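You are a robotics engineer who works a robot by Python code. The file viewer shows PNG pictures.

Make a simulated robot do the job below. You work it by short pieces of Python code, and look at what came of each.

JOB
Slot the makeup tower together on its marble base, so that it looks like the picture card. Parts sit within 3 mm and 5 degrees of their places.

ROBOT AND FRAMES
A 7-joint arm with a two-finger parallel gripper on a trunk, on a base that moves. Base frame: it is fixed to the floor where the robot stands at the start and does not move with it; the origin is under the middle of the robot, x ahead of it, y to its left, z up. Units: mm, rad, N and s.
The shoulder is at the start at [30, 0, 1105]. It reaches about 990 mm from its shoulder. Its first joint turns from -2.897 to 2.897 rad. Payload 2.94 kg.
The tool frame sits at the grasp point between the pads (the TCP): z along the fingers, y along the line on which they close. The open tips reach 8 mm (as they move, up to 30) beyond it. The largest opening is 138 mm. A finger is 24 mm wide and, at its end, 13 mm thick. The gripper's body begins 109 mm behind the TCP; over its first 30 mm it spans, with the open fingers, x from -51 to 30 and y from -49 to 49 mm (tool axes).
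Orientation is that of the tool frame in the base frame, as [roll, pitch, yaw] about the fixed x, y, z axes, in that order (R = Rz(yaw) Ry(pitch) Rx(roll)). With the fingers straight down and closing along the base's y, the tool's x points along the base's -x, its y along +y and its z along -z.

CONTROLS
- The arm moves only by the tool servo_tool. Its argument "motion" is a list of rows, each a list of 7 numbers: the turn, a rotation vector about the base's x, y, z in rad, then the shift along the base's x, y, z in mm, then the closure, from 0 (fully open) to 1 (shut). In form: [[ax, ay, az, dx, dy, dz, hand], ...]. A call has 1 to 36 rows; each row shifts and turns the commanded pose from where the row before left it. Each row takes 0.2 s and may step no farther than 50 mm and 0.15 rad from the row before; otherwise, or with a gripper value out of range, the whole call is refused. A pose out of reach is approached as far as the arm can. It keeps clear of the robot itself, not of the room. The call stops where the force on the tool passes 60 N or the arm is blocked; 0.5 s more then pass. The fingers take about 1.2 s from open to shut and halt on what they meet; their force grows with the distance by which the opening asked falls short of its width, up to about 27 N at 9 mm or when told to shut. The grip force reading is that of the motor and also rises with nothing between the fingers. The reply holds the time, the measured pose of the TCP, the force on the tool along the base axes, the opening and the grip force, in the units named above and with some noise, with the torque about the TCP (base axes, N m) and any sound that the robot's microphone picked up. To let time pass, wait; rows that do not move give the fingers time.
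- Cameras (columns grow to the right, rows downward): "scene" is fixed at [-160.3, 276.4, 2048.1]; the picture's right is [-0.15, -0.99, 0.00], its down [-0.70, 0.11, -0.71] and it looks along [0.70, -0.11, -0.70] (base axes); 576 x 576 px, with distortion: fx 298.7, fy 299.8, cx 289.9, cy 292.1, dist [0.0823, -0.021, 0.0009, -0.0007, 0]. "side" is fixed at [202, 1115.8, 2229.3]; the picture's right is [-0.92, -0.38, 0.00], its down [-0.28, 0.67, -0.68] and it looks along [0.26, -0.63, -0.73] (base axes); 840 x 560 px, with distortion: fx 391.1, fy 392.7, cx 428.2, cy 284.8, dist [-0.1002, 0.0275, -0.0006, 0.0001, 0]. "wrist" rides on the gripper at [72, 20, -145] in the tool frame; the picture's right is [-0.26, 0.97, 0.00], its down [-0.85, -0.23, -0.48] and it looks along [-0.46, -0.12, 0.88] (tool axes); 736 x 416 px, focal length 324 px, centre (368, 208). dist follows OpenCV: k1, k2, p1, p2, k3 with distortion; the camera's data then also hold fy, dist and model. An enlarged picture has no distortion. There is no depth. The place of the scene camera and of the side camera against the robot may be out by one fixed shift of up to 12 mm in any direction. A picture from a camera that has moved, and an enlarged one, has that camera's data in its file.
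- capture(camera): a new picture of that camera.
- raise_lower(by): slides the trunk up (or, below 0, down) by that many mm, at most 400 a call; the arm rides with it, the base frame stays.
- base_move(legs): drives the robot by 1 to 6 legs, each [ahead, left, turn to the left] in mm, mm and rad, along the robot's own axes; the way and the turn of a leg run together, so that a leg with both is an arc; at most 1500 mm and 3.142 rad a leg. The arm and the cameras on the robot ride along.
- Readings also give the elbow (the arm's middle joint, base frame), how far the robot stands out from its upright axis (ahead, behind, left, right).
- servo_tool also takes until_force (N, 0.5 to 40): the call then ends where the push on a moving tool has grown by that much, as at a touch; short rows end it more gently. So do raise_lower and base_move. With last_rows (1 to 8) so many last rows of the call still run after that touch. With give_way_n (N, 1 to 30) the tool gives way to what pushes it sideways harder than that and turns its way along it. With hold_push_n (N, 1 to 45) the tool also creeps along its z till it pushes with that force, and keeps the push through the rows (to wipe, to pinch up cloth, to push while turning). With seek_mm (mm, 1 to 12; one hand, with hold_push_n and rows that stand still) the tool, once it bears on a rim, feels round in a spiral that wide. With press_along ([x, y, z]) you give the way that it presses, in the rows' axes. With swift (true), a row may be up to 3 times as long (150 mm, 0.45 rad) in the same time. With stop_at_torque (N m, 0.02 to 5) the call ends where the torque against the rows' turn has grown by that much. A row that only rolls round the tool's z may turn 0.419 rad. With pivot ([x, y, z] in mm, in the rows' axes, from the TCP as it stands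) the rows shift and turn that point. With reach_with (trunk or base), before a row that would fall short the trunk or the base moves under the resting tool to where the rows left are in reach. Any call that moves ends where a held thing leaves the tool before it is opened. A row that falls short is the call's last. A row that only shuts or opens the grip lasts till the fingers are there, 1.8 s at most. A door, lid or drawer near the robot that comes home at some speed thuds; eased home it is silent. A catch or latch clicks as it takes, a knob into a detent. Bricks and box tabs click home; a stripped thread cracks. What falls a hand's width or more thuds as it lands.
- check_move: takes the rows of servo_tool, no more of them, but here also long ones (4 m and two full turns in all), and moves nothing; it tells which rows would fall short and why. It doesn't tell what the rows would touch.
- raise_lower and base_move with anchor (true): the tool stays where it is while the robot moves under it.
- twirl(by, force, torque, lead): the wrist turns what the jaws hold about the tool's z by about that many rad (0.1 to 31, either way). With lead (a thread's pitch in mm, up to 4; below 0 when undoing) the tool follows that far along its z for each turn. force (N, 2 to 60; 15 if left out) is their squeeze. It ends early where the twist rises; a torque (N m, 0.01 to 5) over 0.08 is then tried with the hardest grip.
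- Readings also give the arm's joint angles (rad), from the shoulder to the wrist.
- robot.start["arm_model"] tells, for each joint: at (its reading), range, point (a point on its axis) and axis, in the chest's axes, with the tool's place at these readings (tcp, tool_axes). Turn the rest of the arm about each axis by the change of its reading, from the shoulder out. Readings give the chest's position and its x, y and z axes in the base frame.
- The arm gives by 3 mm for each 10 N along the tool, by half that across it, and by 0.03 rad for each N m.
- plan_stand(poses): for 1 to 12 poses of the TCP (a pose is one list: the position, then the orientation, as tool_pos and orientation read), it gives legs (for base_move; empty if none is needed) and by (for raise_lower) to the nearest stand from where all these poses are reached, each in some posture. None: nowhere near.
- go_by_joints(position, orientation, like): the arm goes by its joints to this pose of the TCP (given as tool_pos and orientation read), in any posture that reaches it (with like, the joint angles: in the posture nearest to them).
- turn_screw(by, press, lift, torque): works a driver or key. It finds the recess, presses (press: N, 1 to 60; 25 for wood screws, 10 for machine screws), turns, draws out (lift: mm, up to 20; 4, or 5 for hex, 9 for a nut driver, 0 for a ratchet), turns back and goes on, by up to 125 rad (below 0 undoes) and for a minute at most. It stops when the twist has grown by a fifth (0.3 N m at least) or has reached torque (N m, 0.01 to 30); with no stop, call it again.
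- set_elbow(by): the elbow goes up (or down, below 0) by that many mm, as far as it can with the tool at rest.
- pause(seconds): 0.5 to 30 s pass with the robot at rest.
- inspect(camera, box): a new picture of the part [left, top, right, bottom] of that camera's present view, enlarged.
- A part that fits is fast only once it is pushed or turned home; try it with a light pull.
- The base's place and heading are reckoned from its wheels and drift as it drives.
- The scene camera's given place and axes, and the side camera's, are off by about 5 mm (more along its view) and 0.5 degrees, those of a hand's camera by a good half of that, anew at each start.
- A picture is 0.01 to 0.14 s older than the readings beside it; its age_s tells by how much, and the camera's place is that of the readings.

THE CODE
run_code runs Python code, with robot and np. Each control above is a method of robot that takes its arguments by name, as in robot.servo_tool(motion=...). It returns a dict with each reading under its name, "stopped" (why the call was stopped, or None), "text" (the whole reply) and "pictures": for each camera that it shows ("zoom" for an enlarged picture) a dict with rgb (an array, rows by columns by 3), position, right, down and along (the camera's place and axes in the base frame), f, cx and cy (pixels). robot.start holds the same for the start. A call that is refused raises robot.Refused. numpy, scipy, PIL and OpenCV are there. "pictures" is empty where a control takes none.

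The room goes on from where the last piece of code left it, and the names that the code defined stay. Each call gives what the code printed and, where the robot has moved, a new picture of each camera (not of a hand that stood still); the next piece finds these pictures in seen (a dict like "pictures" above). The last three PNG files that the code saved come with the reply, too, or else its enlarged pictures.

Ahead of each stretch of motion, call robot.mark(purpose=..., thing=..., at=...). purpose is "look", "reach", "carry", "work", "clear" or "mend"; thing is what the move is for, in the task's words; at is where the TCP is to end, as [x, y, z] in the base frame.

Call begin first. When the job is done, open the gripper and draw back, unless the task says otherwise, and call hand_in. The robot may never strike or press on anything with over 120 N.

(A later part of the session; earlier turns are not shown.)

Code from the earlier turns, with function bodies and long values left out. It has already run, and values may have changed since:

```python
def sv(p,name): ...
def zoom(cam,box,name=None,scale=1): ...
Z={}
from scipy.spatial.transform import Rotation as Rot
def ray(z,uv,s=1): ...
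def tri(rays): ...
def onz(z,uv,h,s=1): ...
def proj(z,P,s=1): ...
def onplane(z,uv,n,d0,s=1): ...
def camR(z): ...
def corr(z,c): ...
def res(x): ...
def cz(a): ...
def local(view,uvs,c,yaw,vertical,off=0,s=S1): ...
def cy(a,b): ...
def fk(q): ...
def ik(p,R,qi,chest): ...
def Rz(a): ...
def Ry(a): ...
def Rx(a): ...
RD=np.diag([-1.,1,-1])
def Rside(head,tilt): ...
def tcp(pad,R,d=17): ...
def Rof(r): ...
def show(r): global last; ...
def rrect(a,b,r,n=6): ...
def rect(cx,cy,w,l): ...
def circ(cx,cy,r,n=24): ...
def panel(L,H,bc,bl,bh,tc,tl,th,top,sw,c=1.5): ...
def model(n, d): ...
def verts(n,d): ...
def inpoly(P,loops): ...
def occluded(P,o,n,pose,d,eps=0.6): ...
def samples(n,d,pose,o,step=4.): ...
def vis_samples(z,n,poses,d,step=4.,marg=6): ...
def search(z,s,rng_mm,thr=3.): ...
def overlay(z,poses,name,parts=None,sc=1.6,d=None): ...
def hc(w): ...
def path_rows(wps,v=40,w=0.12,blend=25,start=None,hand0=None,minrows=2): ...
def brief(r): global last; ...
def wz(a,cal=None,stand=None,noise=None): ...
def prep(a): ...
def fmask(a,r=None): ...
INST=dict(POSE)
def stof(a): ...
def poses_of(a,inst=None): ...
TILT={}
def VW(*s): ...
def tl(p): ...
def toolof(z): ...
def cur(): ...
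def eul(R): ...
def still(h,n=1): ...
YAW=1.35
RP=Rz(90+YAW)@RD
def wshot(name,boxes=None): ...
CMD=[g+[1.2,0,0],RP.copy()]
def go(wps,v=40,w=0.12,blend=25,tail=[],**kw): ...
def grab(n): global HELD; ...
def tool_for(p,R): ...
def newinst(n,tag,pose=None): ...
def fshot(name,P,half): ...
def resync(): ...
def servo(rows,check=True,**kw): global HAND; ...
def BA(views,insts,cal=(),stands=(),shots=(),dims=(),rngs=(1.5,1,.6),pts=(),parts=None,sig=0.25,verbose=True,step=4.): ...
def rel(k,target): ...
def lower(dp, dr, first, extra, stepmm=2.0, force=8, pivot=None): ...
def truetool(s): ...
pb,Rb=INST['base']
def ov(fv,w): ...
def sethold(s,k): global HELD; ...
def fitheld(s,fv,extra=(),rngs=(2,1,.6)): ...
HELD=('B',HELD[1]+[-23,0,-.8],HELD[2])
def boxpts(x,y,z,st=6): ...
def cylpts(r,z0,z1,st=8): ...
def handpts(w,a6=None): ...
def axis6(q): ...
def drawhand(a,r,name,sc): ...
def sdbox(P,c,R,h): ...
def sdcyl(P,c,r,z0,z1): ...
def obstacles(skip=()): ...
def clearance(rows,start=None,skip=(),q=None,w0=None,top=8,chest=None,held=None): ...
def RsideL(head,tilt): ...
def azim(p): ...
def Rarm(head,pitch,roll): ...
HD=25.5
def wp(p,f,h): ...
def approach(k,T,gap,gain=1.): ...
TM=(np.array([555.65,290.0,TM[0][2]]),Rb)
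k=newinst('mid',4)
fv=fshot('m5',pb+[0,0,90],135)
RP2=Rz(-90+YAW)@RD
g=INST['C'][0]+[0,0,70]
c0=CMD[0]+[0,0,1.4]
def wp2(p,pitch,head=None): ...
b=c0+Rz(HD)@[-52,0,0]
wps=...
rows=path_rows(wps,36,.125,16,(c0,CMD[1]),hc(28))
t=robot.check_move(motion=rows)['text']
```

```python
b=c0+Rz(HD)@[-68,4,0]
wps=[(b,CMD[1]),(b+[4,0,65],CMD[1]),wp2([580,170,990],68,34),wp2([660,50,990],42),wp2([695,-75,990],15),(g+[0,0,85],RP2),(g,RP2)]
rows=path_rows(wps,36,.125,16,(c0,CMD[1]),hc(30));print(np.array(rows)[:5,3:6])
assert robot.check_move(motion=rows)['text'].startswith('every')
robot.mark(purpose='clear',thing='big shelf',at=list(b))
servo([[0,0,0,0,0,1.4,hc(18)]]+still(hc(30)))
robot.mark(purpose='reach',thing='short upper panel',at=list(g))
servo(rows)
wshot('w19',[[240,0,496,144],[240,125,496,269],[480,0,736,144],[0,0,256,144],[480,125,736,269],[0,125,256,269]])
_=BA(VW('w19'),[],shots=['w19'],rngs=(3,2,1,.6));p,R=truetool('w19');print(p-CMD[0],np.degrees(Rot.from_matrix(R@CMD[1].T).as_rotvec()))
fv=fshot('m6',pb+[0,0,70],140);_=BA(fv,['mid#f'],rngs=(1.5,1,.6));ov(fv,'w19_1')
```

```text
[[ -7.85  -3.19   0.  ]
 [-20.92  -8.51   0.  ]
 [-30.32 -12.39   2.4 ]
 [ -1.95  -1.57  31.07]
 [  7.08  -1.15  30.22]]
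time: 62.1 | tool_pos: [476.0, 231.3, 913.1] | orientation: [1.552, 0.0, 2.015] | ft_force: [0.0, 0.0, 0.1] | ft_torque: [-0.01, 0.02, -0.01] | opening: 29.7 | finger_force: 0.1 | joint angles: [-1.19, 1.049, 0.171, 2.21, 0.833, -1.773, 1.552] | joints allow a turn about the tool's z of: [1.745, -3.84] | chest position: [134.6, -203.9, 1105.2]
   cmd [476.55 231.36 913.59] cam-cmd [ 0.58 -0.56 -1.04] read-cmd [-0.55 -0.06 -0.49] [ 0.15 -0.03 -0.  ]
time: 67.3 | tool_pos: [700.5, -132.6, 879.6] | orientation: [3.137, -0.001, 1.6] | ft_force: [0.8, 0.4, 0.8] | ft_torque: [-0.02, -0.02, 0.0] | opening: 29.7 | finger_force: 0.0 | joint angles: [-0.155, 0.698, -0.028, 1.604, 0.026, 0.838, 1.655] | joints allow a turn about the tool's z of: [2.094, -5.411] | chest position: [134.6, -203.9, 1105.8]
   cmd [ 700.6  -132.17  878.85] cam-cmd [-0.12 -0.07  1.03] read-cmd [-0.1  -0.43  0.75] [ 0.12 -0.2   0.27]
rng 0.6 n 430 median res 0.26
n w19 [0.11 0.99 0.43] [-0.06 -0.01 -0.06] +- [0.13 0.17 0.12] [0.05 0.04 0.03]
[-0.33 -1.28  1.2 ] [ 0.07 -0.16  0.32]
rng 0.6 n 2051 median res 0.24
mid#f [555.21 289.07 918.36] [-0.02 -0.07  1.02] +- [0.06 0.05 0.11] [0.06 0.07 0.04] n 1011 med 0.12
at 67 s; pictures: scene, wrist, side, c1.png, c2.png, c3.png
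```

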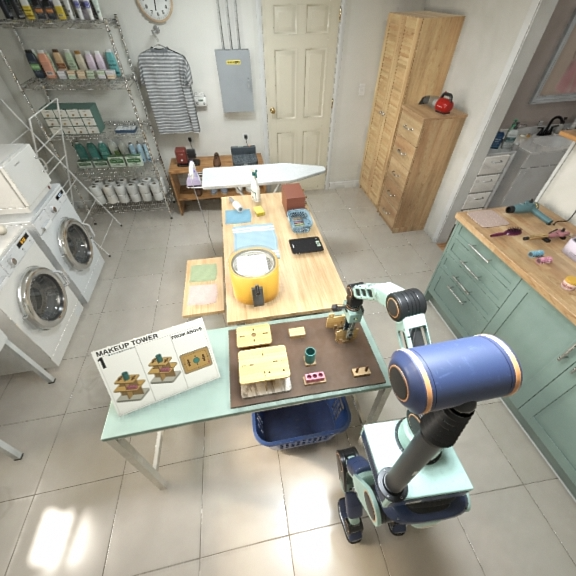

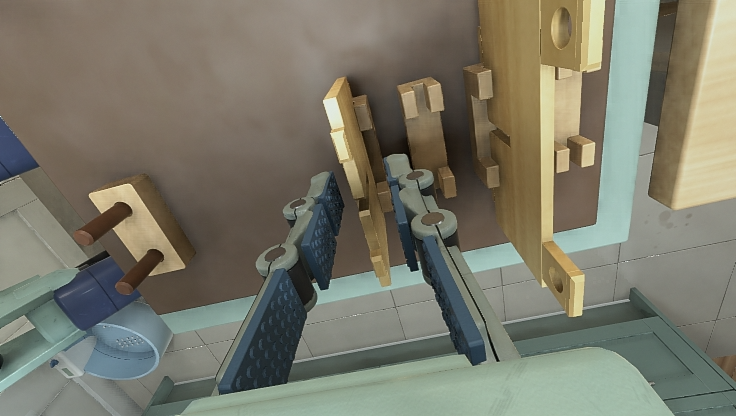

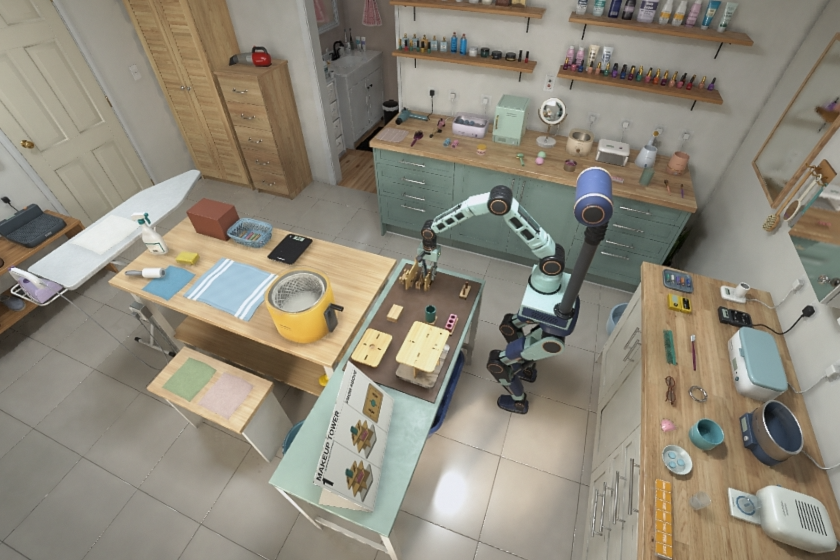

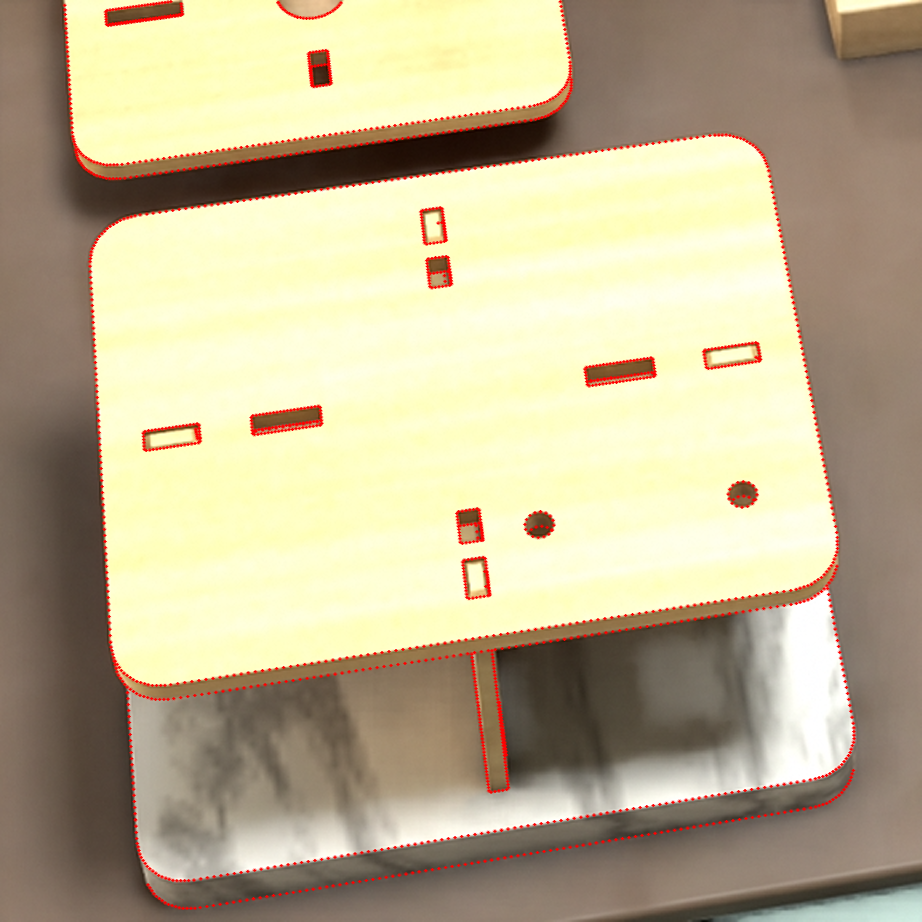

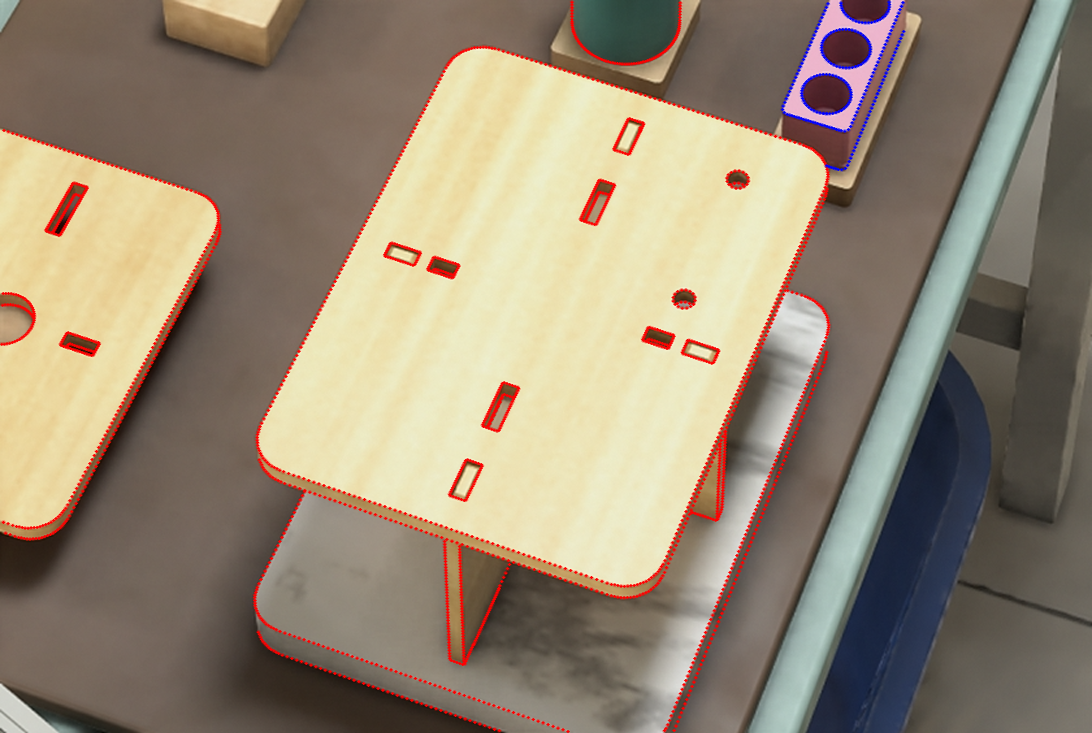

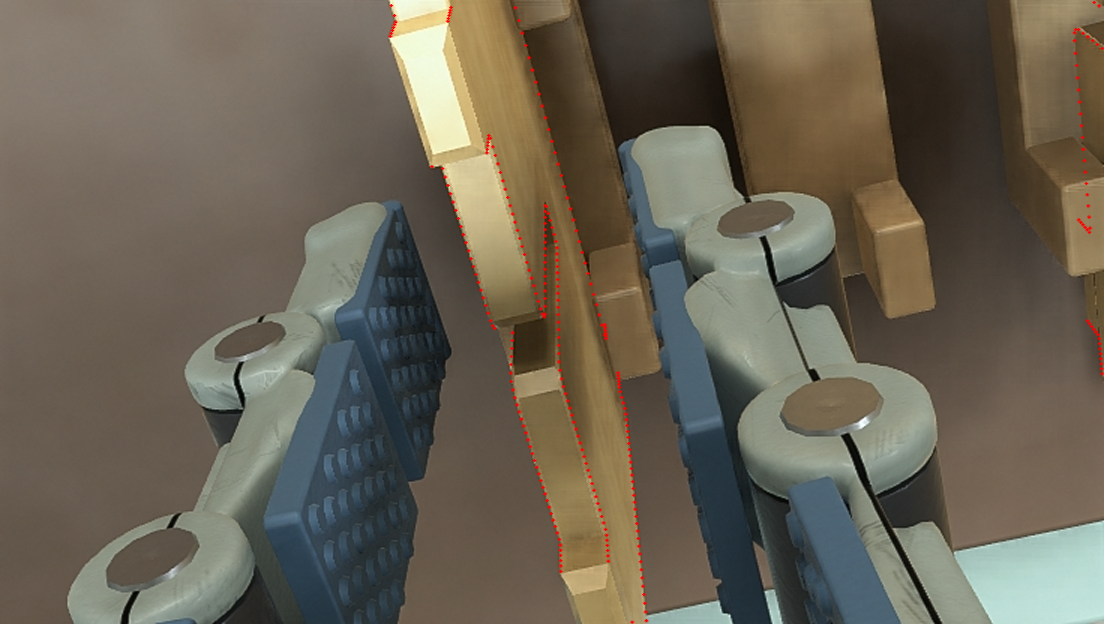

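```python
def adopt(s):
    p,R=truetool(s);CMD[0]=p.copy();CMD[1]=R.copy()
adopt('w19')
servo([[0,0,-.004,.3,.6,0,hc(19)],[0,0,0,0,0,0,1.]])
grab('C')
pm,Rm=INST['mid#f'];Rm=Rz(eul(Rm)[2]);TC=(pm,Rm@Rz(90));pT,RT=tool_for(*TC);print(pT,eul(RT))
rows=path_rows([(CMD[0]+[0,0,60],CMD[1]),([680,-40,1030],Rz(15)@CMD[1]),(pT+[10,-30,52],Rz(-4)@RT),(pT+[0,0,19],RT)],36,.125,20,tuple(CMD));clearance(rows,skip=['C'],held=HELD)
robot.mark(purpose='carry',thing='short upper panel',at=list(pT))
servo(rows)
k=newinst('C',1);wshot('w20');fv=fshot('c1',pm+[0,0,30],125)
fitheld('w20',fv,rngs=(3,2,1,.6));rel(k,TC);ov(fv,'w20_1')
```

```text
time: 68.2 | tool_pos: [701.0, -133.2, 879.3] | orientation: [3.141, -0.001, 1.591] | ft_force: [-0.2, 0.2, -0.5] | ft_torque: [-0.02, 0.0, -0.03] | opening: 5.8 | finger_force: 26.2 | joint angles: [-0.159, 0.7, -0.031, 1.602, 0.028, 0.836, 1.663] | joints allow a turn about the tool's z of: [2.094, -5.411] | chest position: [134.6, -203.9, 1105.8]
   cmd [ 700.56 -132.85  880.05] cam-cmd [-0.41  0.63 -0.11] read-cmd [ 0.44 -0.35 -0.75] [ 0.09 -0.01 -0.22]
[555.93 289.02 989.56] [ 179.84   -0.11 -178.89]
19 rows; [(('held', 'holderC'), -9.0, 0), (('held', 'mid'), 12.4, 18), (('held', 'A'), 14.1, 18), (('held', 'B'), 14.4, 18), (('held', 'mat'), 18.5, 0), (('tip', 'holderC'), 29.9, 0), (('held', 'holderB'), 30.0, 0), (('tip', 'holderB'), 34.5, 0)] q [-0.9   0.8   0.    1.02  0.    1.32  0.88]
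time: 72.4 | tool_pos: [555.3, 291.2, 1007.9] | orientation: [3.134, -0.001, -3.129] | ft_force: [0.1, -1.6, -0.5] | ft_torque: [0.03, -0.02, 0.02] | opening: 5.8 | finger_force: 26.3 | joint angles: [-0.728, 0.822, 0.36, 1.021, -0.264, 1.335, 1.021] | joints allow a turn about the tool's z of: [2.269, -4.363] | chest position: [134.5, -203.8, 1105.6]
   cmd [ 555.93  289.02 1008.56] cam-cmd [-0.04  1.36 -0.41] read-cmd [-0.63  2.18 -0.66] [ 0.23 -0.02 -0.5 ]
rng 0.6 n 3035 median res 0.24
C#1 [555.73 291.02 936.72] [ 0.1   0.02 90.73] +- [0.14 0.16 0.33] [0.11 0.15 0.16] n 278 med 0.26
n w20 [ 0.17 -0.57  0.15] [-0.09  0.02 -0.12] +- [0.08 0.08 0.05] [0.01 0.01 0.01]
held [ 0.01 -0.04 71.16] [-179.91   -0.35   90.  ]
true-cmd [-0.18  1.63 -0.68] [ 0.17 -0.1  -0.38]
to go [ -0.53  -1.95 -18.35] [ 0.02 -0.1   0.29]
at 72 s; pictures: scene, wrist, side, c1.png, c2.png, c3.png
```

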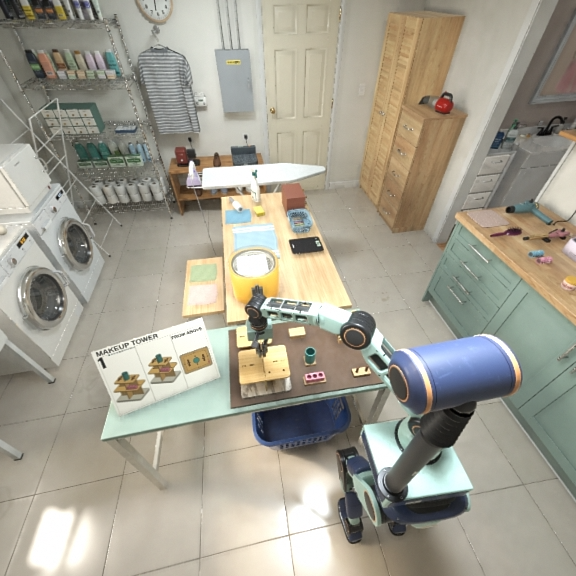

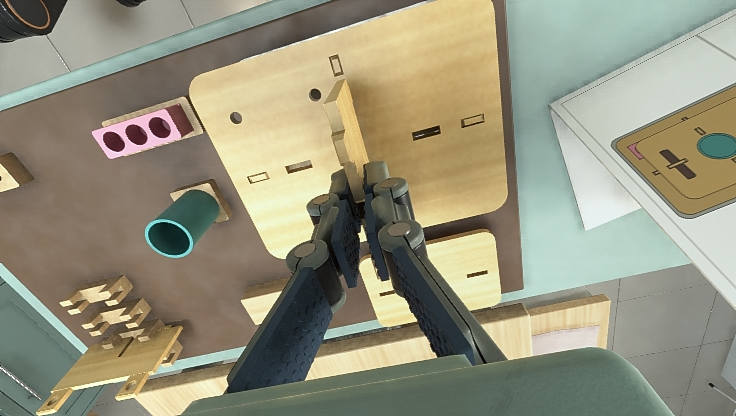

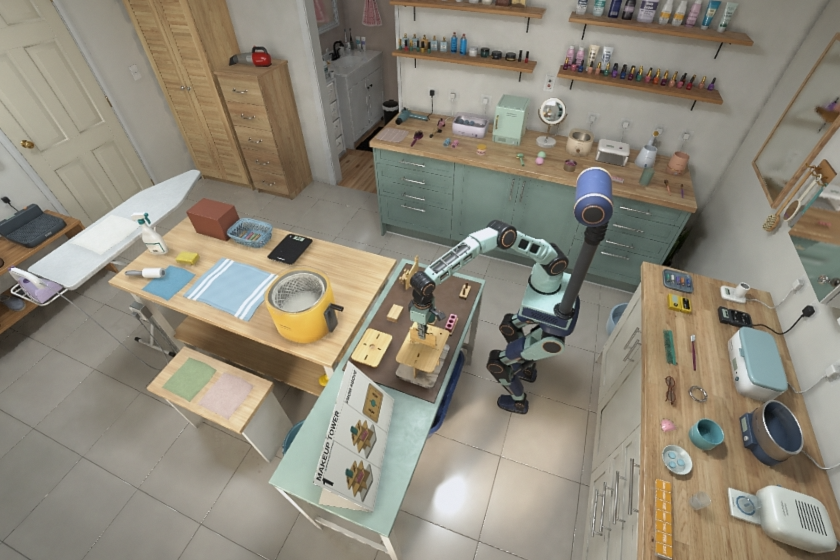

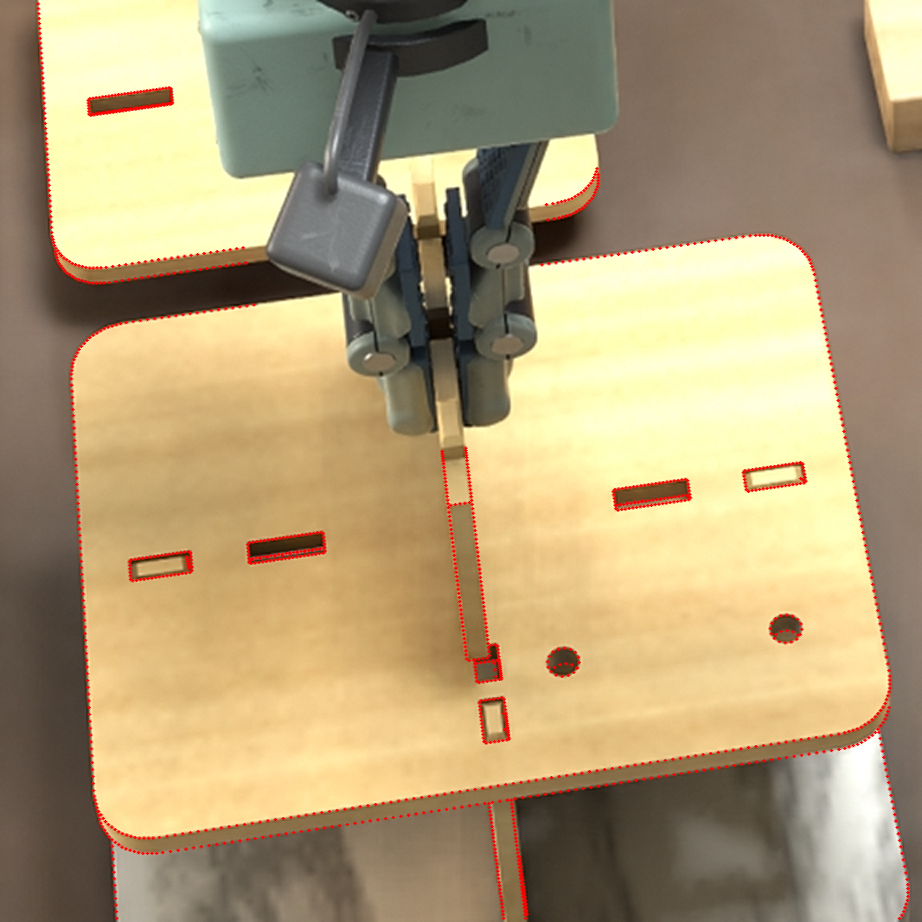

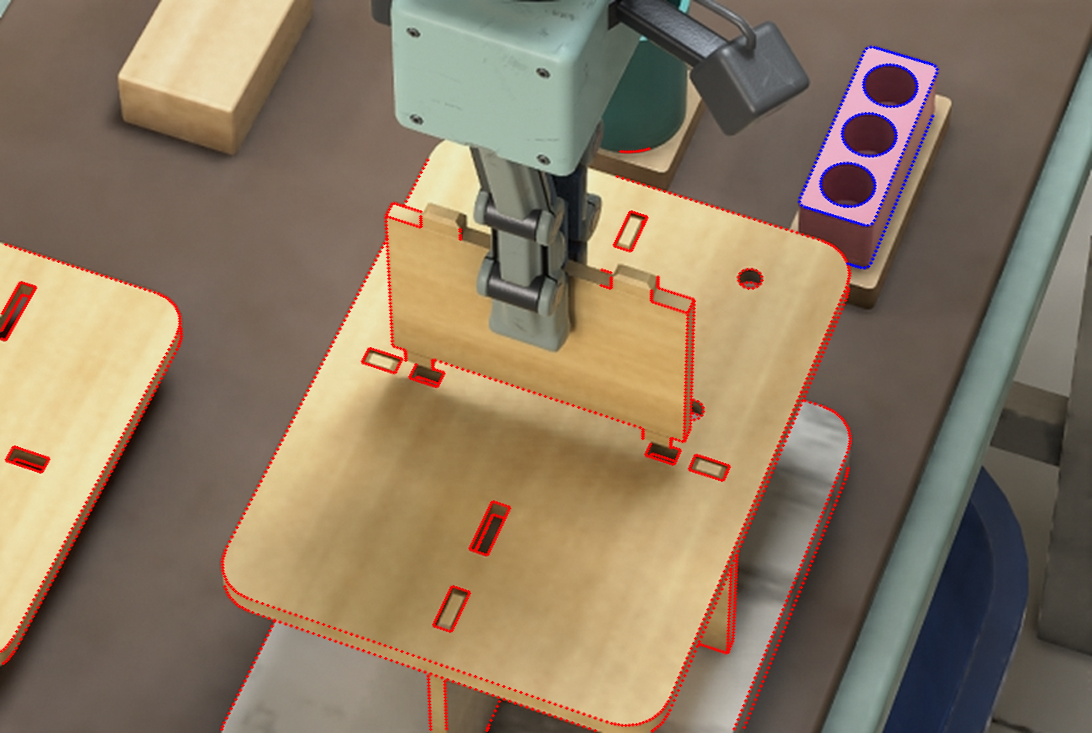

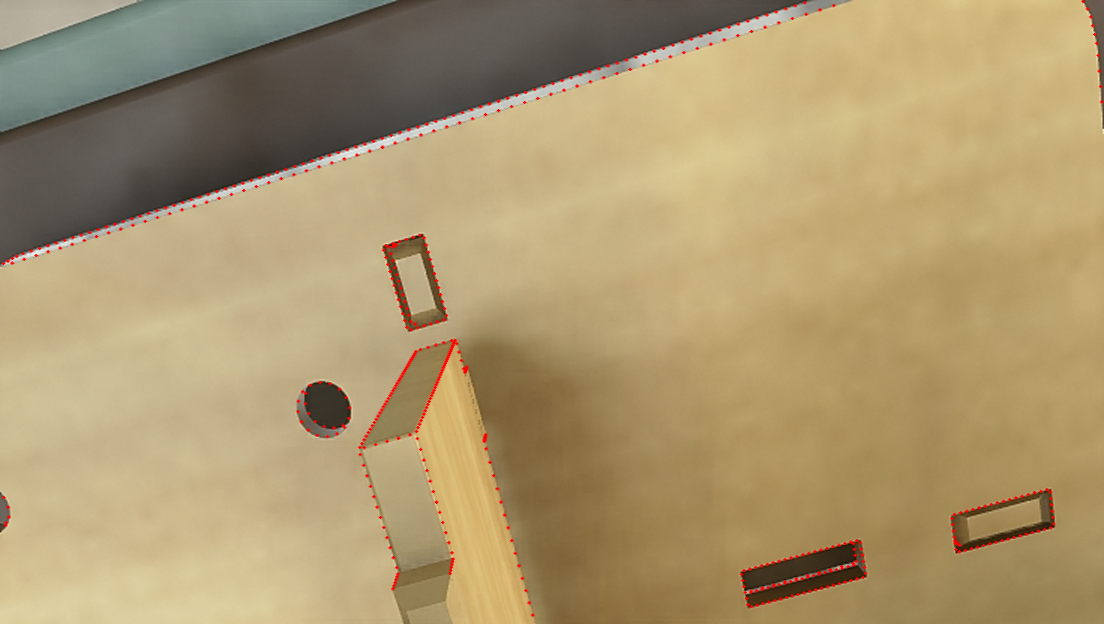

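```python
B4=[[0,0,256,144],[240,0,496,144],[120,125,376,269],[360,125,616,269]]
approach(k,TC,10)
k=newinst('C',2);wshot('w21',B4);fv=fshot('c2',pm+[0,0,30],125)
fitheld('w21',fv);dp,dr=rel(k,TC)
if np.linalg.norm(dp[:2])<1.3:
    n=6;servo([[0,0,0,dp[0]*.7,dp[1]*.7,-1,1]]+[[0,0,0,0,0,(dp[2]+1-4)/n,1]]*n,until_force=7)
    k=newinst('C',3);wshot('w22',B4);fv=fshot('c3',pm+[0,0,30],125)
    fitheld('w22',fv,['mid#f']);rel(k,TC)
sv(Z[fv[0]],'c1.png');sv(Z[fv[1]],'c2.png')
```

```text
to go [ -0.53  -1.95 -18.35] [ 0.02 -0.1   0.29]
time: 73.3 | tool_pos: [556.7, 287.7, 999.9] | orientation: [3.136, 0.008, -3.119] | ft_force: [0.4, 0.9, 0.6] | ft_torque: [-0.03, -0.01, 0.01] | opening: 5.8 | finger_force: 26.4 | joint angles: [-0.724, 0.817, 0.356, 1.052, -0.271, 1.306, 1.018] | joints allow a turn about the tool's z of: [2.269, -4.363] | chest position: [134.7, -203.9, 1105.6]
   cmd [ 555.29  287.05 1000.21] cam-cmd [-0.02  0.9   0.34] read-cmd [ 1.41  0.65 -0.31] [ 0.12 -0.45 -0.31]
rng 0.6 n 2614 median res 0.23
C#2 [556.97 288.19 929.09] [-0.38  0.04 91.11] +- [0.13 0.13 0.33] [0.11 0.15 0.16] n 302 med 0.26
n w21 [0.16 0.6  1.03] [-0.05  0.   -0.11] +- [0.1  0.12 0.07] [0.02 0.02 0.01]
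held [ 0.04  0.07 70.92] [-179.9    -0.28   90.08]
true-cmd [ 1.14  0.78 -0.2 ] [ 0.06 -0.48 -0.22]
to go [ -1.77   0.87 -10.73] [ 0.04  0.38 -0.09]
at 73 s; pictures: scene, wrist, side, c1.png, c2.png
```

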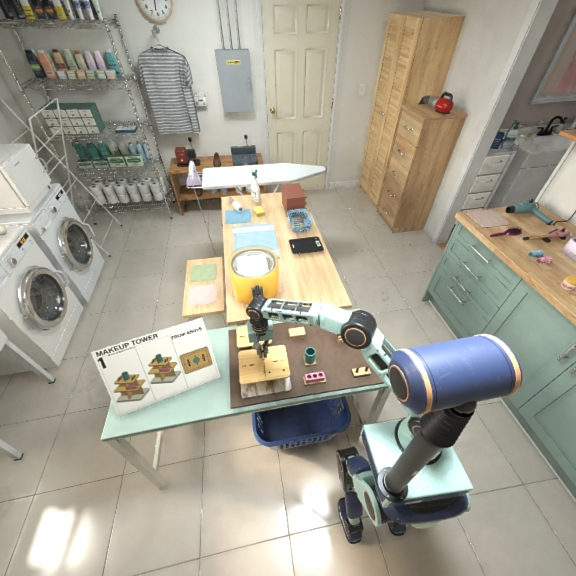

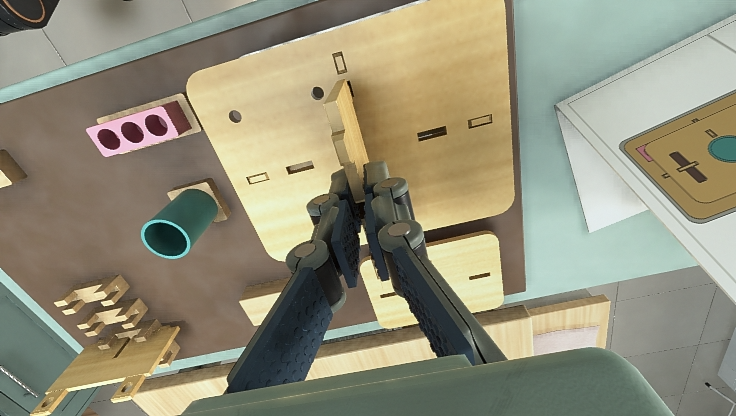

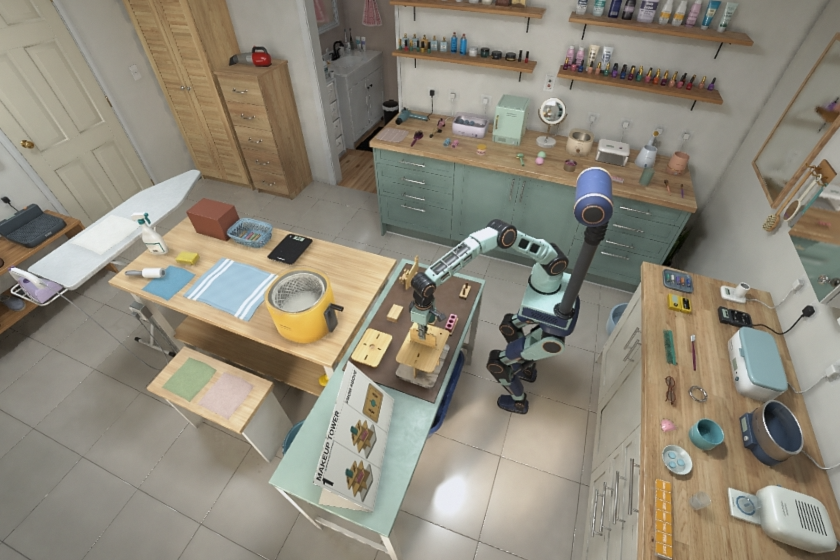

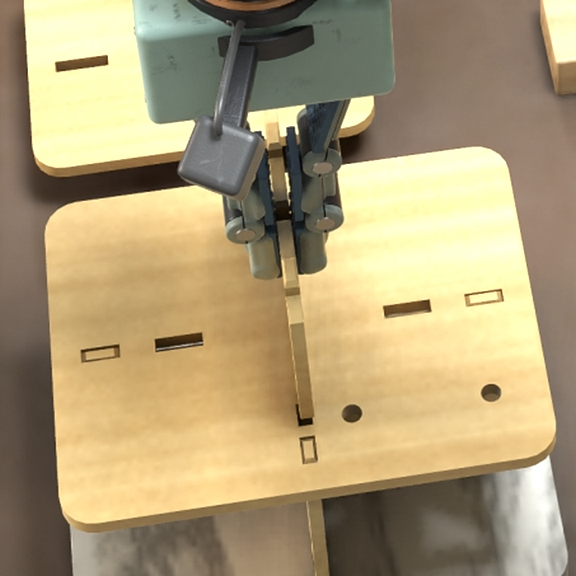

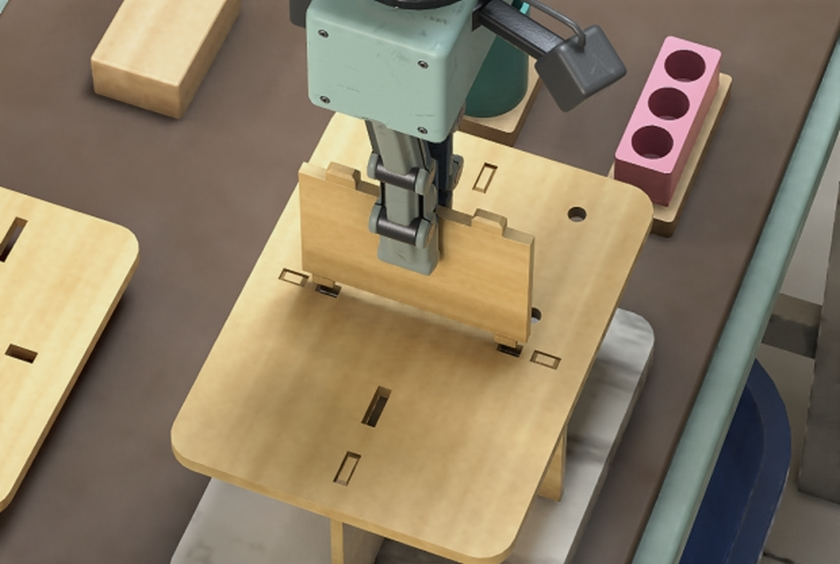

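```python
servo([[0,0,0,-1.0,.5,-.4,1],[0,0,0,-.5,.2,-.8,1]]+[[0,0,0,0,0,-1.5,1]]*3+[[0,0,0,0,0,-2.2,1]]*4,until_force=7)
k=newinst('C',3);wshot('w22',B4);fv=fshot('c3',pm+[0,0,30],125)
fitheld('w22',fv,['mid#f']);rel(k,TC)
sv(Z[fv[0]],'c1.png');sv(Z[fv[1]],'c2.png')
```

```text
time: 76.0 | tool_pos: [554.1, 287.8, 989.3] | orientation: [3.134, 0.005, -3.123] | ft_force: [0.6, 0.9, 0.0] | ft_torque: [-0.02, -0.01, 0.0] | opening: 5.8 | finger_force: 26.3 | joint angles: [-0.723, 0.822, 0.354, 1.075, -0.267, 1.278, 1.021] | joints allow a turn about the tool's z of: [2.269, -4.363] | chest position: [134.6, -203.9, 1105.5] | stopped in row 9: the force on the tool changed by as much as was asked; the commanded pose now lies on the row's line, as far along as the tool got
STOPPED stopped in row 9: the force on the tool changed by as much as was asked; the commanded pose now lies on the row's line, as far along as the tool got
   cmd [554.2  288.14 989.93] cam-cmd [0.1  0.34 0.63] read-cmd [-0.1  -0.34 -0.63] [0. 0. 0.]
rng 0.6 n 2521 median res 0.19
C#3 [554.87 289.18 918.74] [ 0.14 -0.03 91.01] +- [0.16 0.14 0.33] [0.11 0.18 0.17] n 282 med 0.29
mid#f [555.46 289.22 918.37] [-0.01 -0.04  1.1 ] +- [0.05 0.05 0.09] [0.05 0.07 0.03] n 1158 med 0.16
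n w22 [ 0.2  -0.2   1.19] [-0.09  0.05  0.04] +- [0.12 0.13 0.09] [0.02 0.02 0.01]
held [ 0.43 -0.03 70.81] [-179.6    -0.42   90.12]
true-cmd [ 0.78  0.53 -0.39] [ 0.04 -0.1  -0.01]
to go [ 0.34 -0.12 -0.37] [-0.03 -0.14  0.02]
at 76 s; pictures: scene, wrist, side, c1.png, c2.png
```

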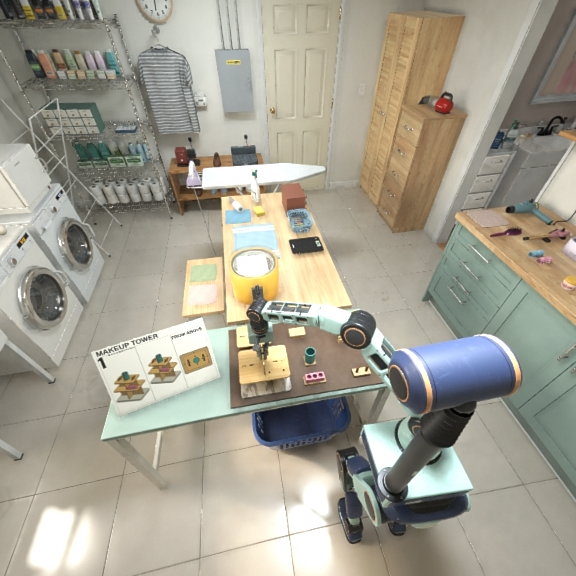

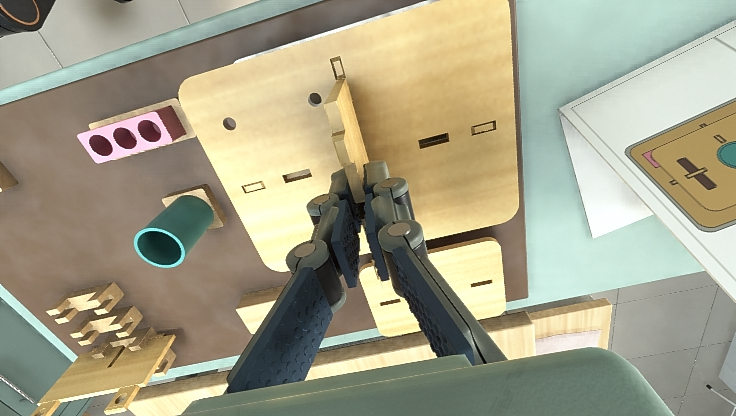

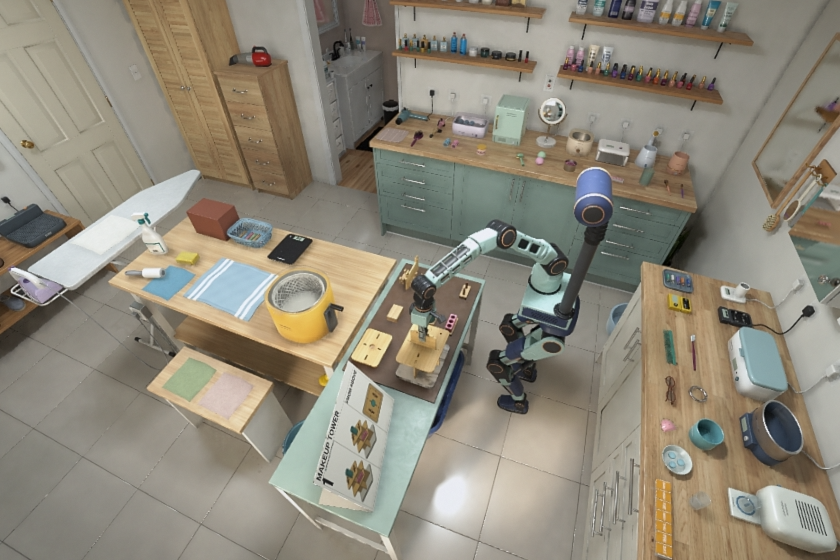

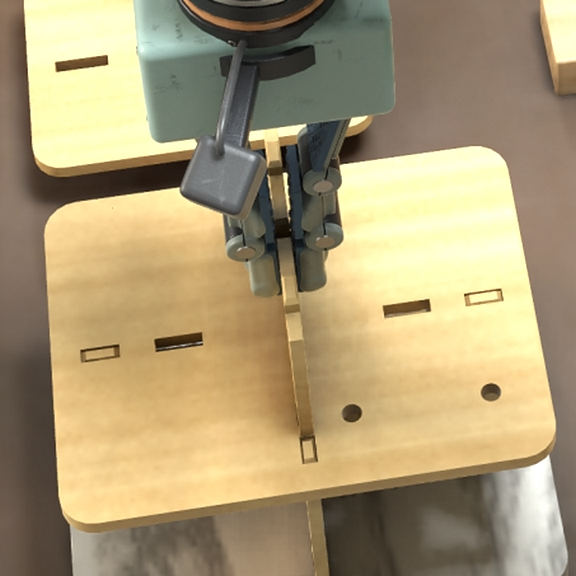

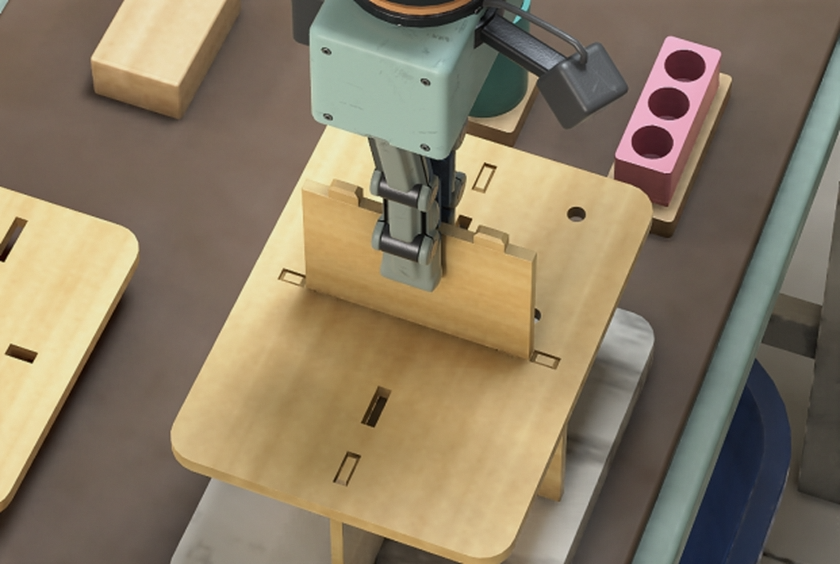

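```python
adopt('w22');newinst('C','f',INST['C#3']);TILT['C#f']=.03
g=INST['lip'][0]+[0,0,7]
rows=path_rows([(CMD[0]+[0,0,68],CMD[1],hc(28)),([525,130,1030],Rz(60)@CMD[1],hc(52)),(g+[0,0,90],RP),(g,RP)],36,.125,18,tuple(CMD),hc(28));clearance(rows)
robot.mark(purpose='clear',thing='short upper panel',at=list(CMD[0]+[0,0,68]))
servo(still(hc(28)))
robot.mark(purpose='reach',thing='lipstick holder',at=list(g))
servo(rows)
wshot('w23',B4+[[0,125,256,269],[240,250,496,394]])
_=BA(VW('w23'),[],shots=['w23'],rngs=(3,2,1,.6));p,R=truetool('w23');print(p-CMD[0],np.degrees(Rot.from_matrix(R@CMD[1].T).as_rotvec()))
overlay(wz('w23_1'),poses_of('w23'),'c1.png',sc=1.5)
```

```text
20 rows; [(('tip', 'lipstand'), 9.7, 19), (('tip', 'C'), 10.5, 0), (('tip', 'lip'), 11.0, 19), (('knuckle', 'C'), 16.9, 0), (('knuckle', 'lip'), 21.4, 19), (('tip', 'mat'), 21.6, 19), (('knuckle', 'cup'), 26.9, 17), (('tip', 'cupstand'), 34.8, 19)] q [-0.67  0.57  0.    2.   -0.    0.57 -0.93]
time: 76.7 | tool_pos: [553.7, 287.9, 989.1] | orientation: [-3.141, 0.004, -3.122] | ft_force: [-0.2, -0.7, 0.2] | mean force: [0.18, -0.25, 0.03] | ft_torque: [-0.01, -0.01, -0.01] | opening: 28.3 | finger_force: 0.0 | joint angles: [-0.728, 0.829, 0.351, 1.061, -0.271, 1.292, 1.023] | joints allow a turn about the tool's z of: [2.269, -4.363] | chest position: [134.6, -203.9, 1105.6]
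   cmd [554.98 288.67 989.55] cam-cmd [-2.13  0.47 -0.89] read-cmd [-1.28 -0.77 -0.45] [-0.52  0.08  0.01]
time: 81.0 | tool_pos: [510.0, 68.0, 840.1] | orientation: [-3.138, -0.003, -1.544] | ft_force: [0.0, -0.1, 0.0] | ft_torque: [0.03, -0.01, 0.02] | opening: 53.4 | finger_force: 0.1 | joint angles: [-0.236, 0.641, 0.534, 2.007, -0.546, 0.635, -0.469] | joints allow a turn about the tool's z of: [4.887, -2.967] | chest position: [134.7, -203.9, 1105.5]
   cmd [510.96  68.54 841.48] cam-cmd [-2.32 -1.08  0.43] read-cmd [-0.96 -0.54 -1.38] [-0.27 -0.17  0.23]
rng 0.6 n 415 median res 0.37
n w23 [-0.68  0.24  1.33] [-0.05 -0.01 -0.02] +- [0.16 0.14 0.14] [0.04 0.05 0.03]
[-1.4  -0.31 -0.55] [-0.23 -0.2   0.24]
at 81 s; pictures: scene, wrist, side, c1.png
```

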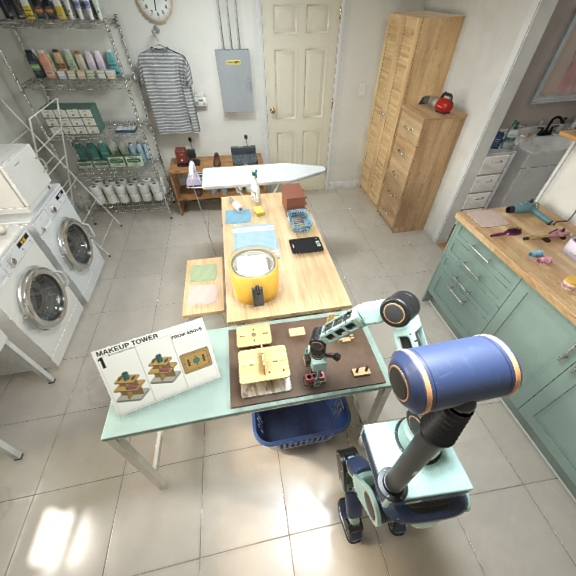

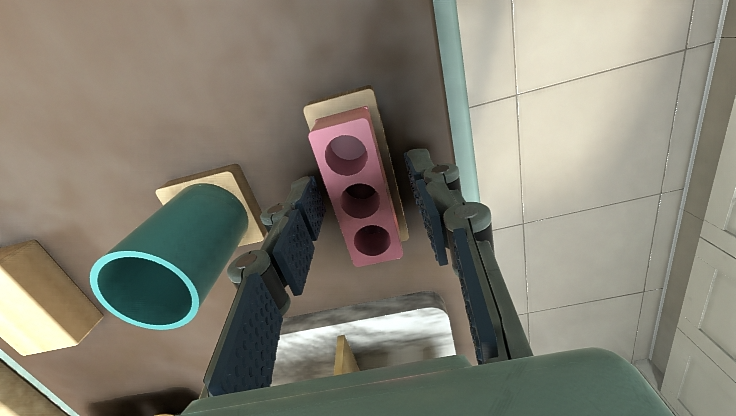

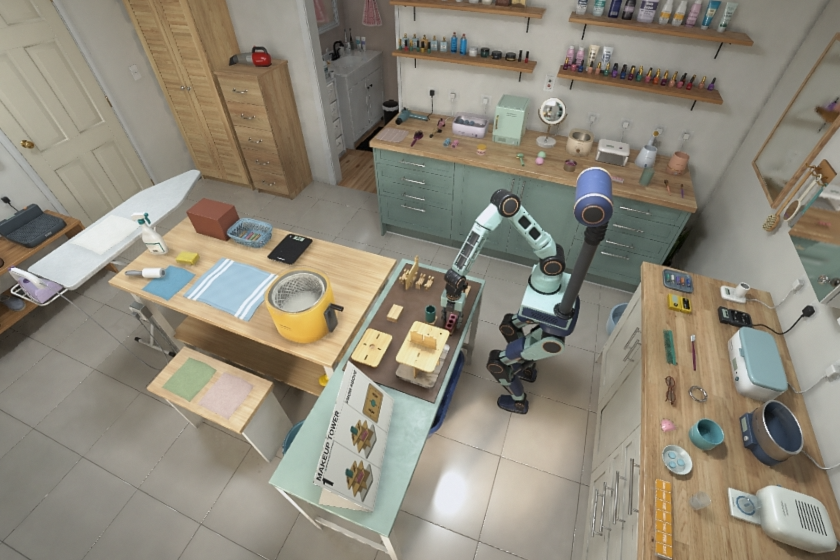

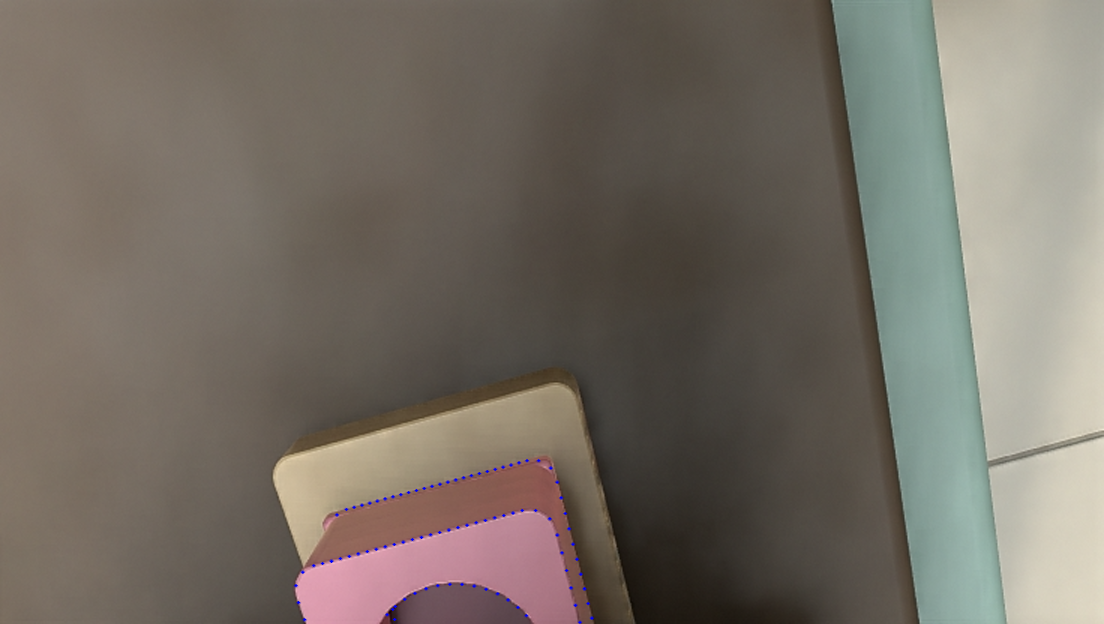

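```python
adopt('w23')
servo([[.002,.002,-.003,1.2,.3,0,hc(42)],[0,0,0,0,0,0,1.]])
grab('lip')
pm,Rm=INST['mid#f'];Rm=Rz(eul(Rm)[2]);TL=(pm+Rm@[-47,-50,28],Rm);pT,RT=tool_for(*TL);print(pT,eul(RT))
rows=path_rows([(CMD[0]+[0,0,45],CMD[1]),(CMD[0]+[0,15,155],RT),(pT+[0,-6,48],RT),(pT+[0,0,17],RT)],30,.125,20,tuple(CMD));clearance(rows,skip=['lip'],held=HELD)
robot.mark(purpose='carry',thing='lipstick holder',at=list(pT))
servo(rows)
B5=[[240,60,496,204],[240,160,496,304],[0,60,256,204],[0,185,256,329],[480,125,736,269],[240,0,496,100]]
k=newinst('lip',1);wshot('w24',B5);fv=fshot('l1',pm+[-20,-20,30],110)
fitheld('w24',fv,['C#f'],rngs=(3,2,1,.6));rel(k,TL);ov(fv,'w24_0')
```

```text
time: 82.0 | tool_pos: [511.3, 69.6, 839.8] | orientation: [-3.136, -0.004, -1.553] | ft_force: [0.8, -0.2, 0.3] | ft_torque: [0.01, 0.01, -0.02] | opening: 30.0 | finger_force: 27.4 | joint angles: [-0.239, 0.642, 0.532, 2.0, -0.545, 0.639, -0.466] | joints allow a turn about the tool's z of: [4.887, -2.967] | chest position: [134.6, -203.9, 1105.5]
   cmd [510.76  68.52 840.93] cam-cmd [ 0.73  0.4  -0.45] read-cmd [ 0.54  1.08 -1.13] [-0.07 -0.22 -0.32]
[509.22 238.31 952.82] [-179.87   -0.1   -88.81]
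14 rows; [(('held', 'C'), 5.0, 13), (('held', 'lipstand'), 7.8, 0), (('tip', 'lipstand'), 13.2, 0), (('held', 'mid'), 17.7, 13), (('held', 'B'), 20.5, 13), (('held', 'mat'), 21.8, 0), (('tip', 'mid'), 23.1, 13), (('tip', 'mat'), 27.2, 0)] q [-0.91  0.62  0.    1.45 -0.    1.07 -0.68]
time: 85.2 | tool_pos: [509.6, 239.6, 969.0] | orientation: [-3.136, -0.004, -1.553] | ft_force: [0.4, 1.0, -0.9] | ft_torque: [-0.01, -0.02, 0.0] | opening: 30.0 | finger_force: 26.5 | joint angles: [-0.508, 0.707, 0.634, 1.447, -0.445, 1.133, -0.379] | joints allow a turn about the tool's z of: [4.363, -2.967] | chest position: [134.6, -203.8, 1105.5]
   cmd [509.22 238.31 969.82] cam-cmd [0.81 1.59 0.49] read-cmd [ 0.38  1.29 -0.82] [-0.06 -0.19 -0.03]
rng 0.6 n 2404 median res 0.2
lip#1 [509.07 239.33 962.84] [0.05 0.1  1.32] +- [0.08 0.06 0.14] [0.18 0.27 0.13] n 393 med 0.26
C#f [554.98 288.95 918.93] [ 0.02  0.11 91.2 ] +- [0.17 0.12 0.2 ] [0.12 0.18 0.11] n 337 med 0.28
n w24 [ 0.76 -0.37  0.69] [-0.03  0.04  0.01] +- [0.09 0.11 0.11] [0.02 0.02 0.02]
held [0.86 0.18 6.72] [-179.83   -0.39  -90.14]
true-cmd [-0.02  1.89 -0.26] [-0.02 -0.16 -0.02]
to go [  0.36  -1.   -16.47] [-0.05 -0.1  -0.22]
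at 85 s; pictures: scene, wrist, side, c1.png, c2.png, c3.png
```

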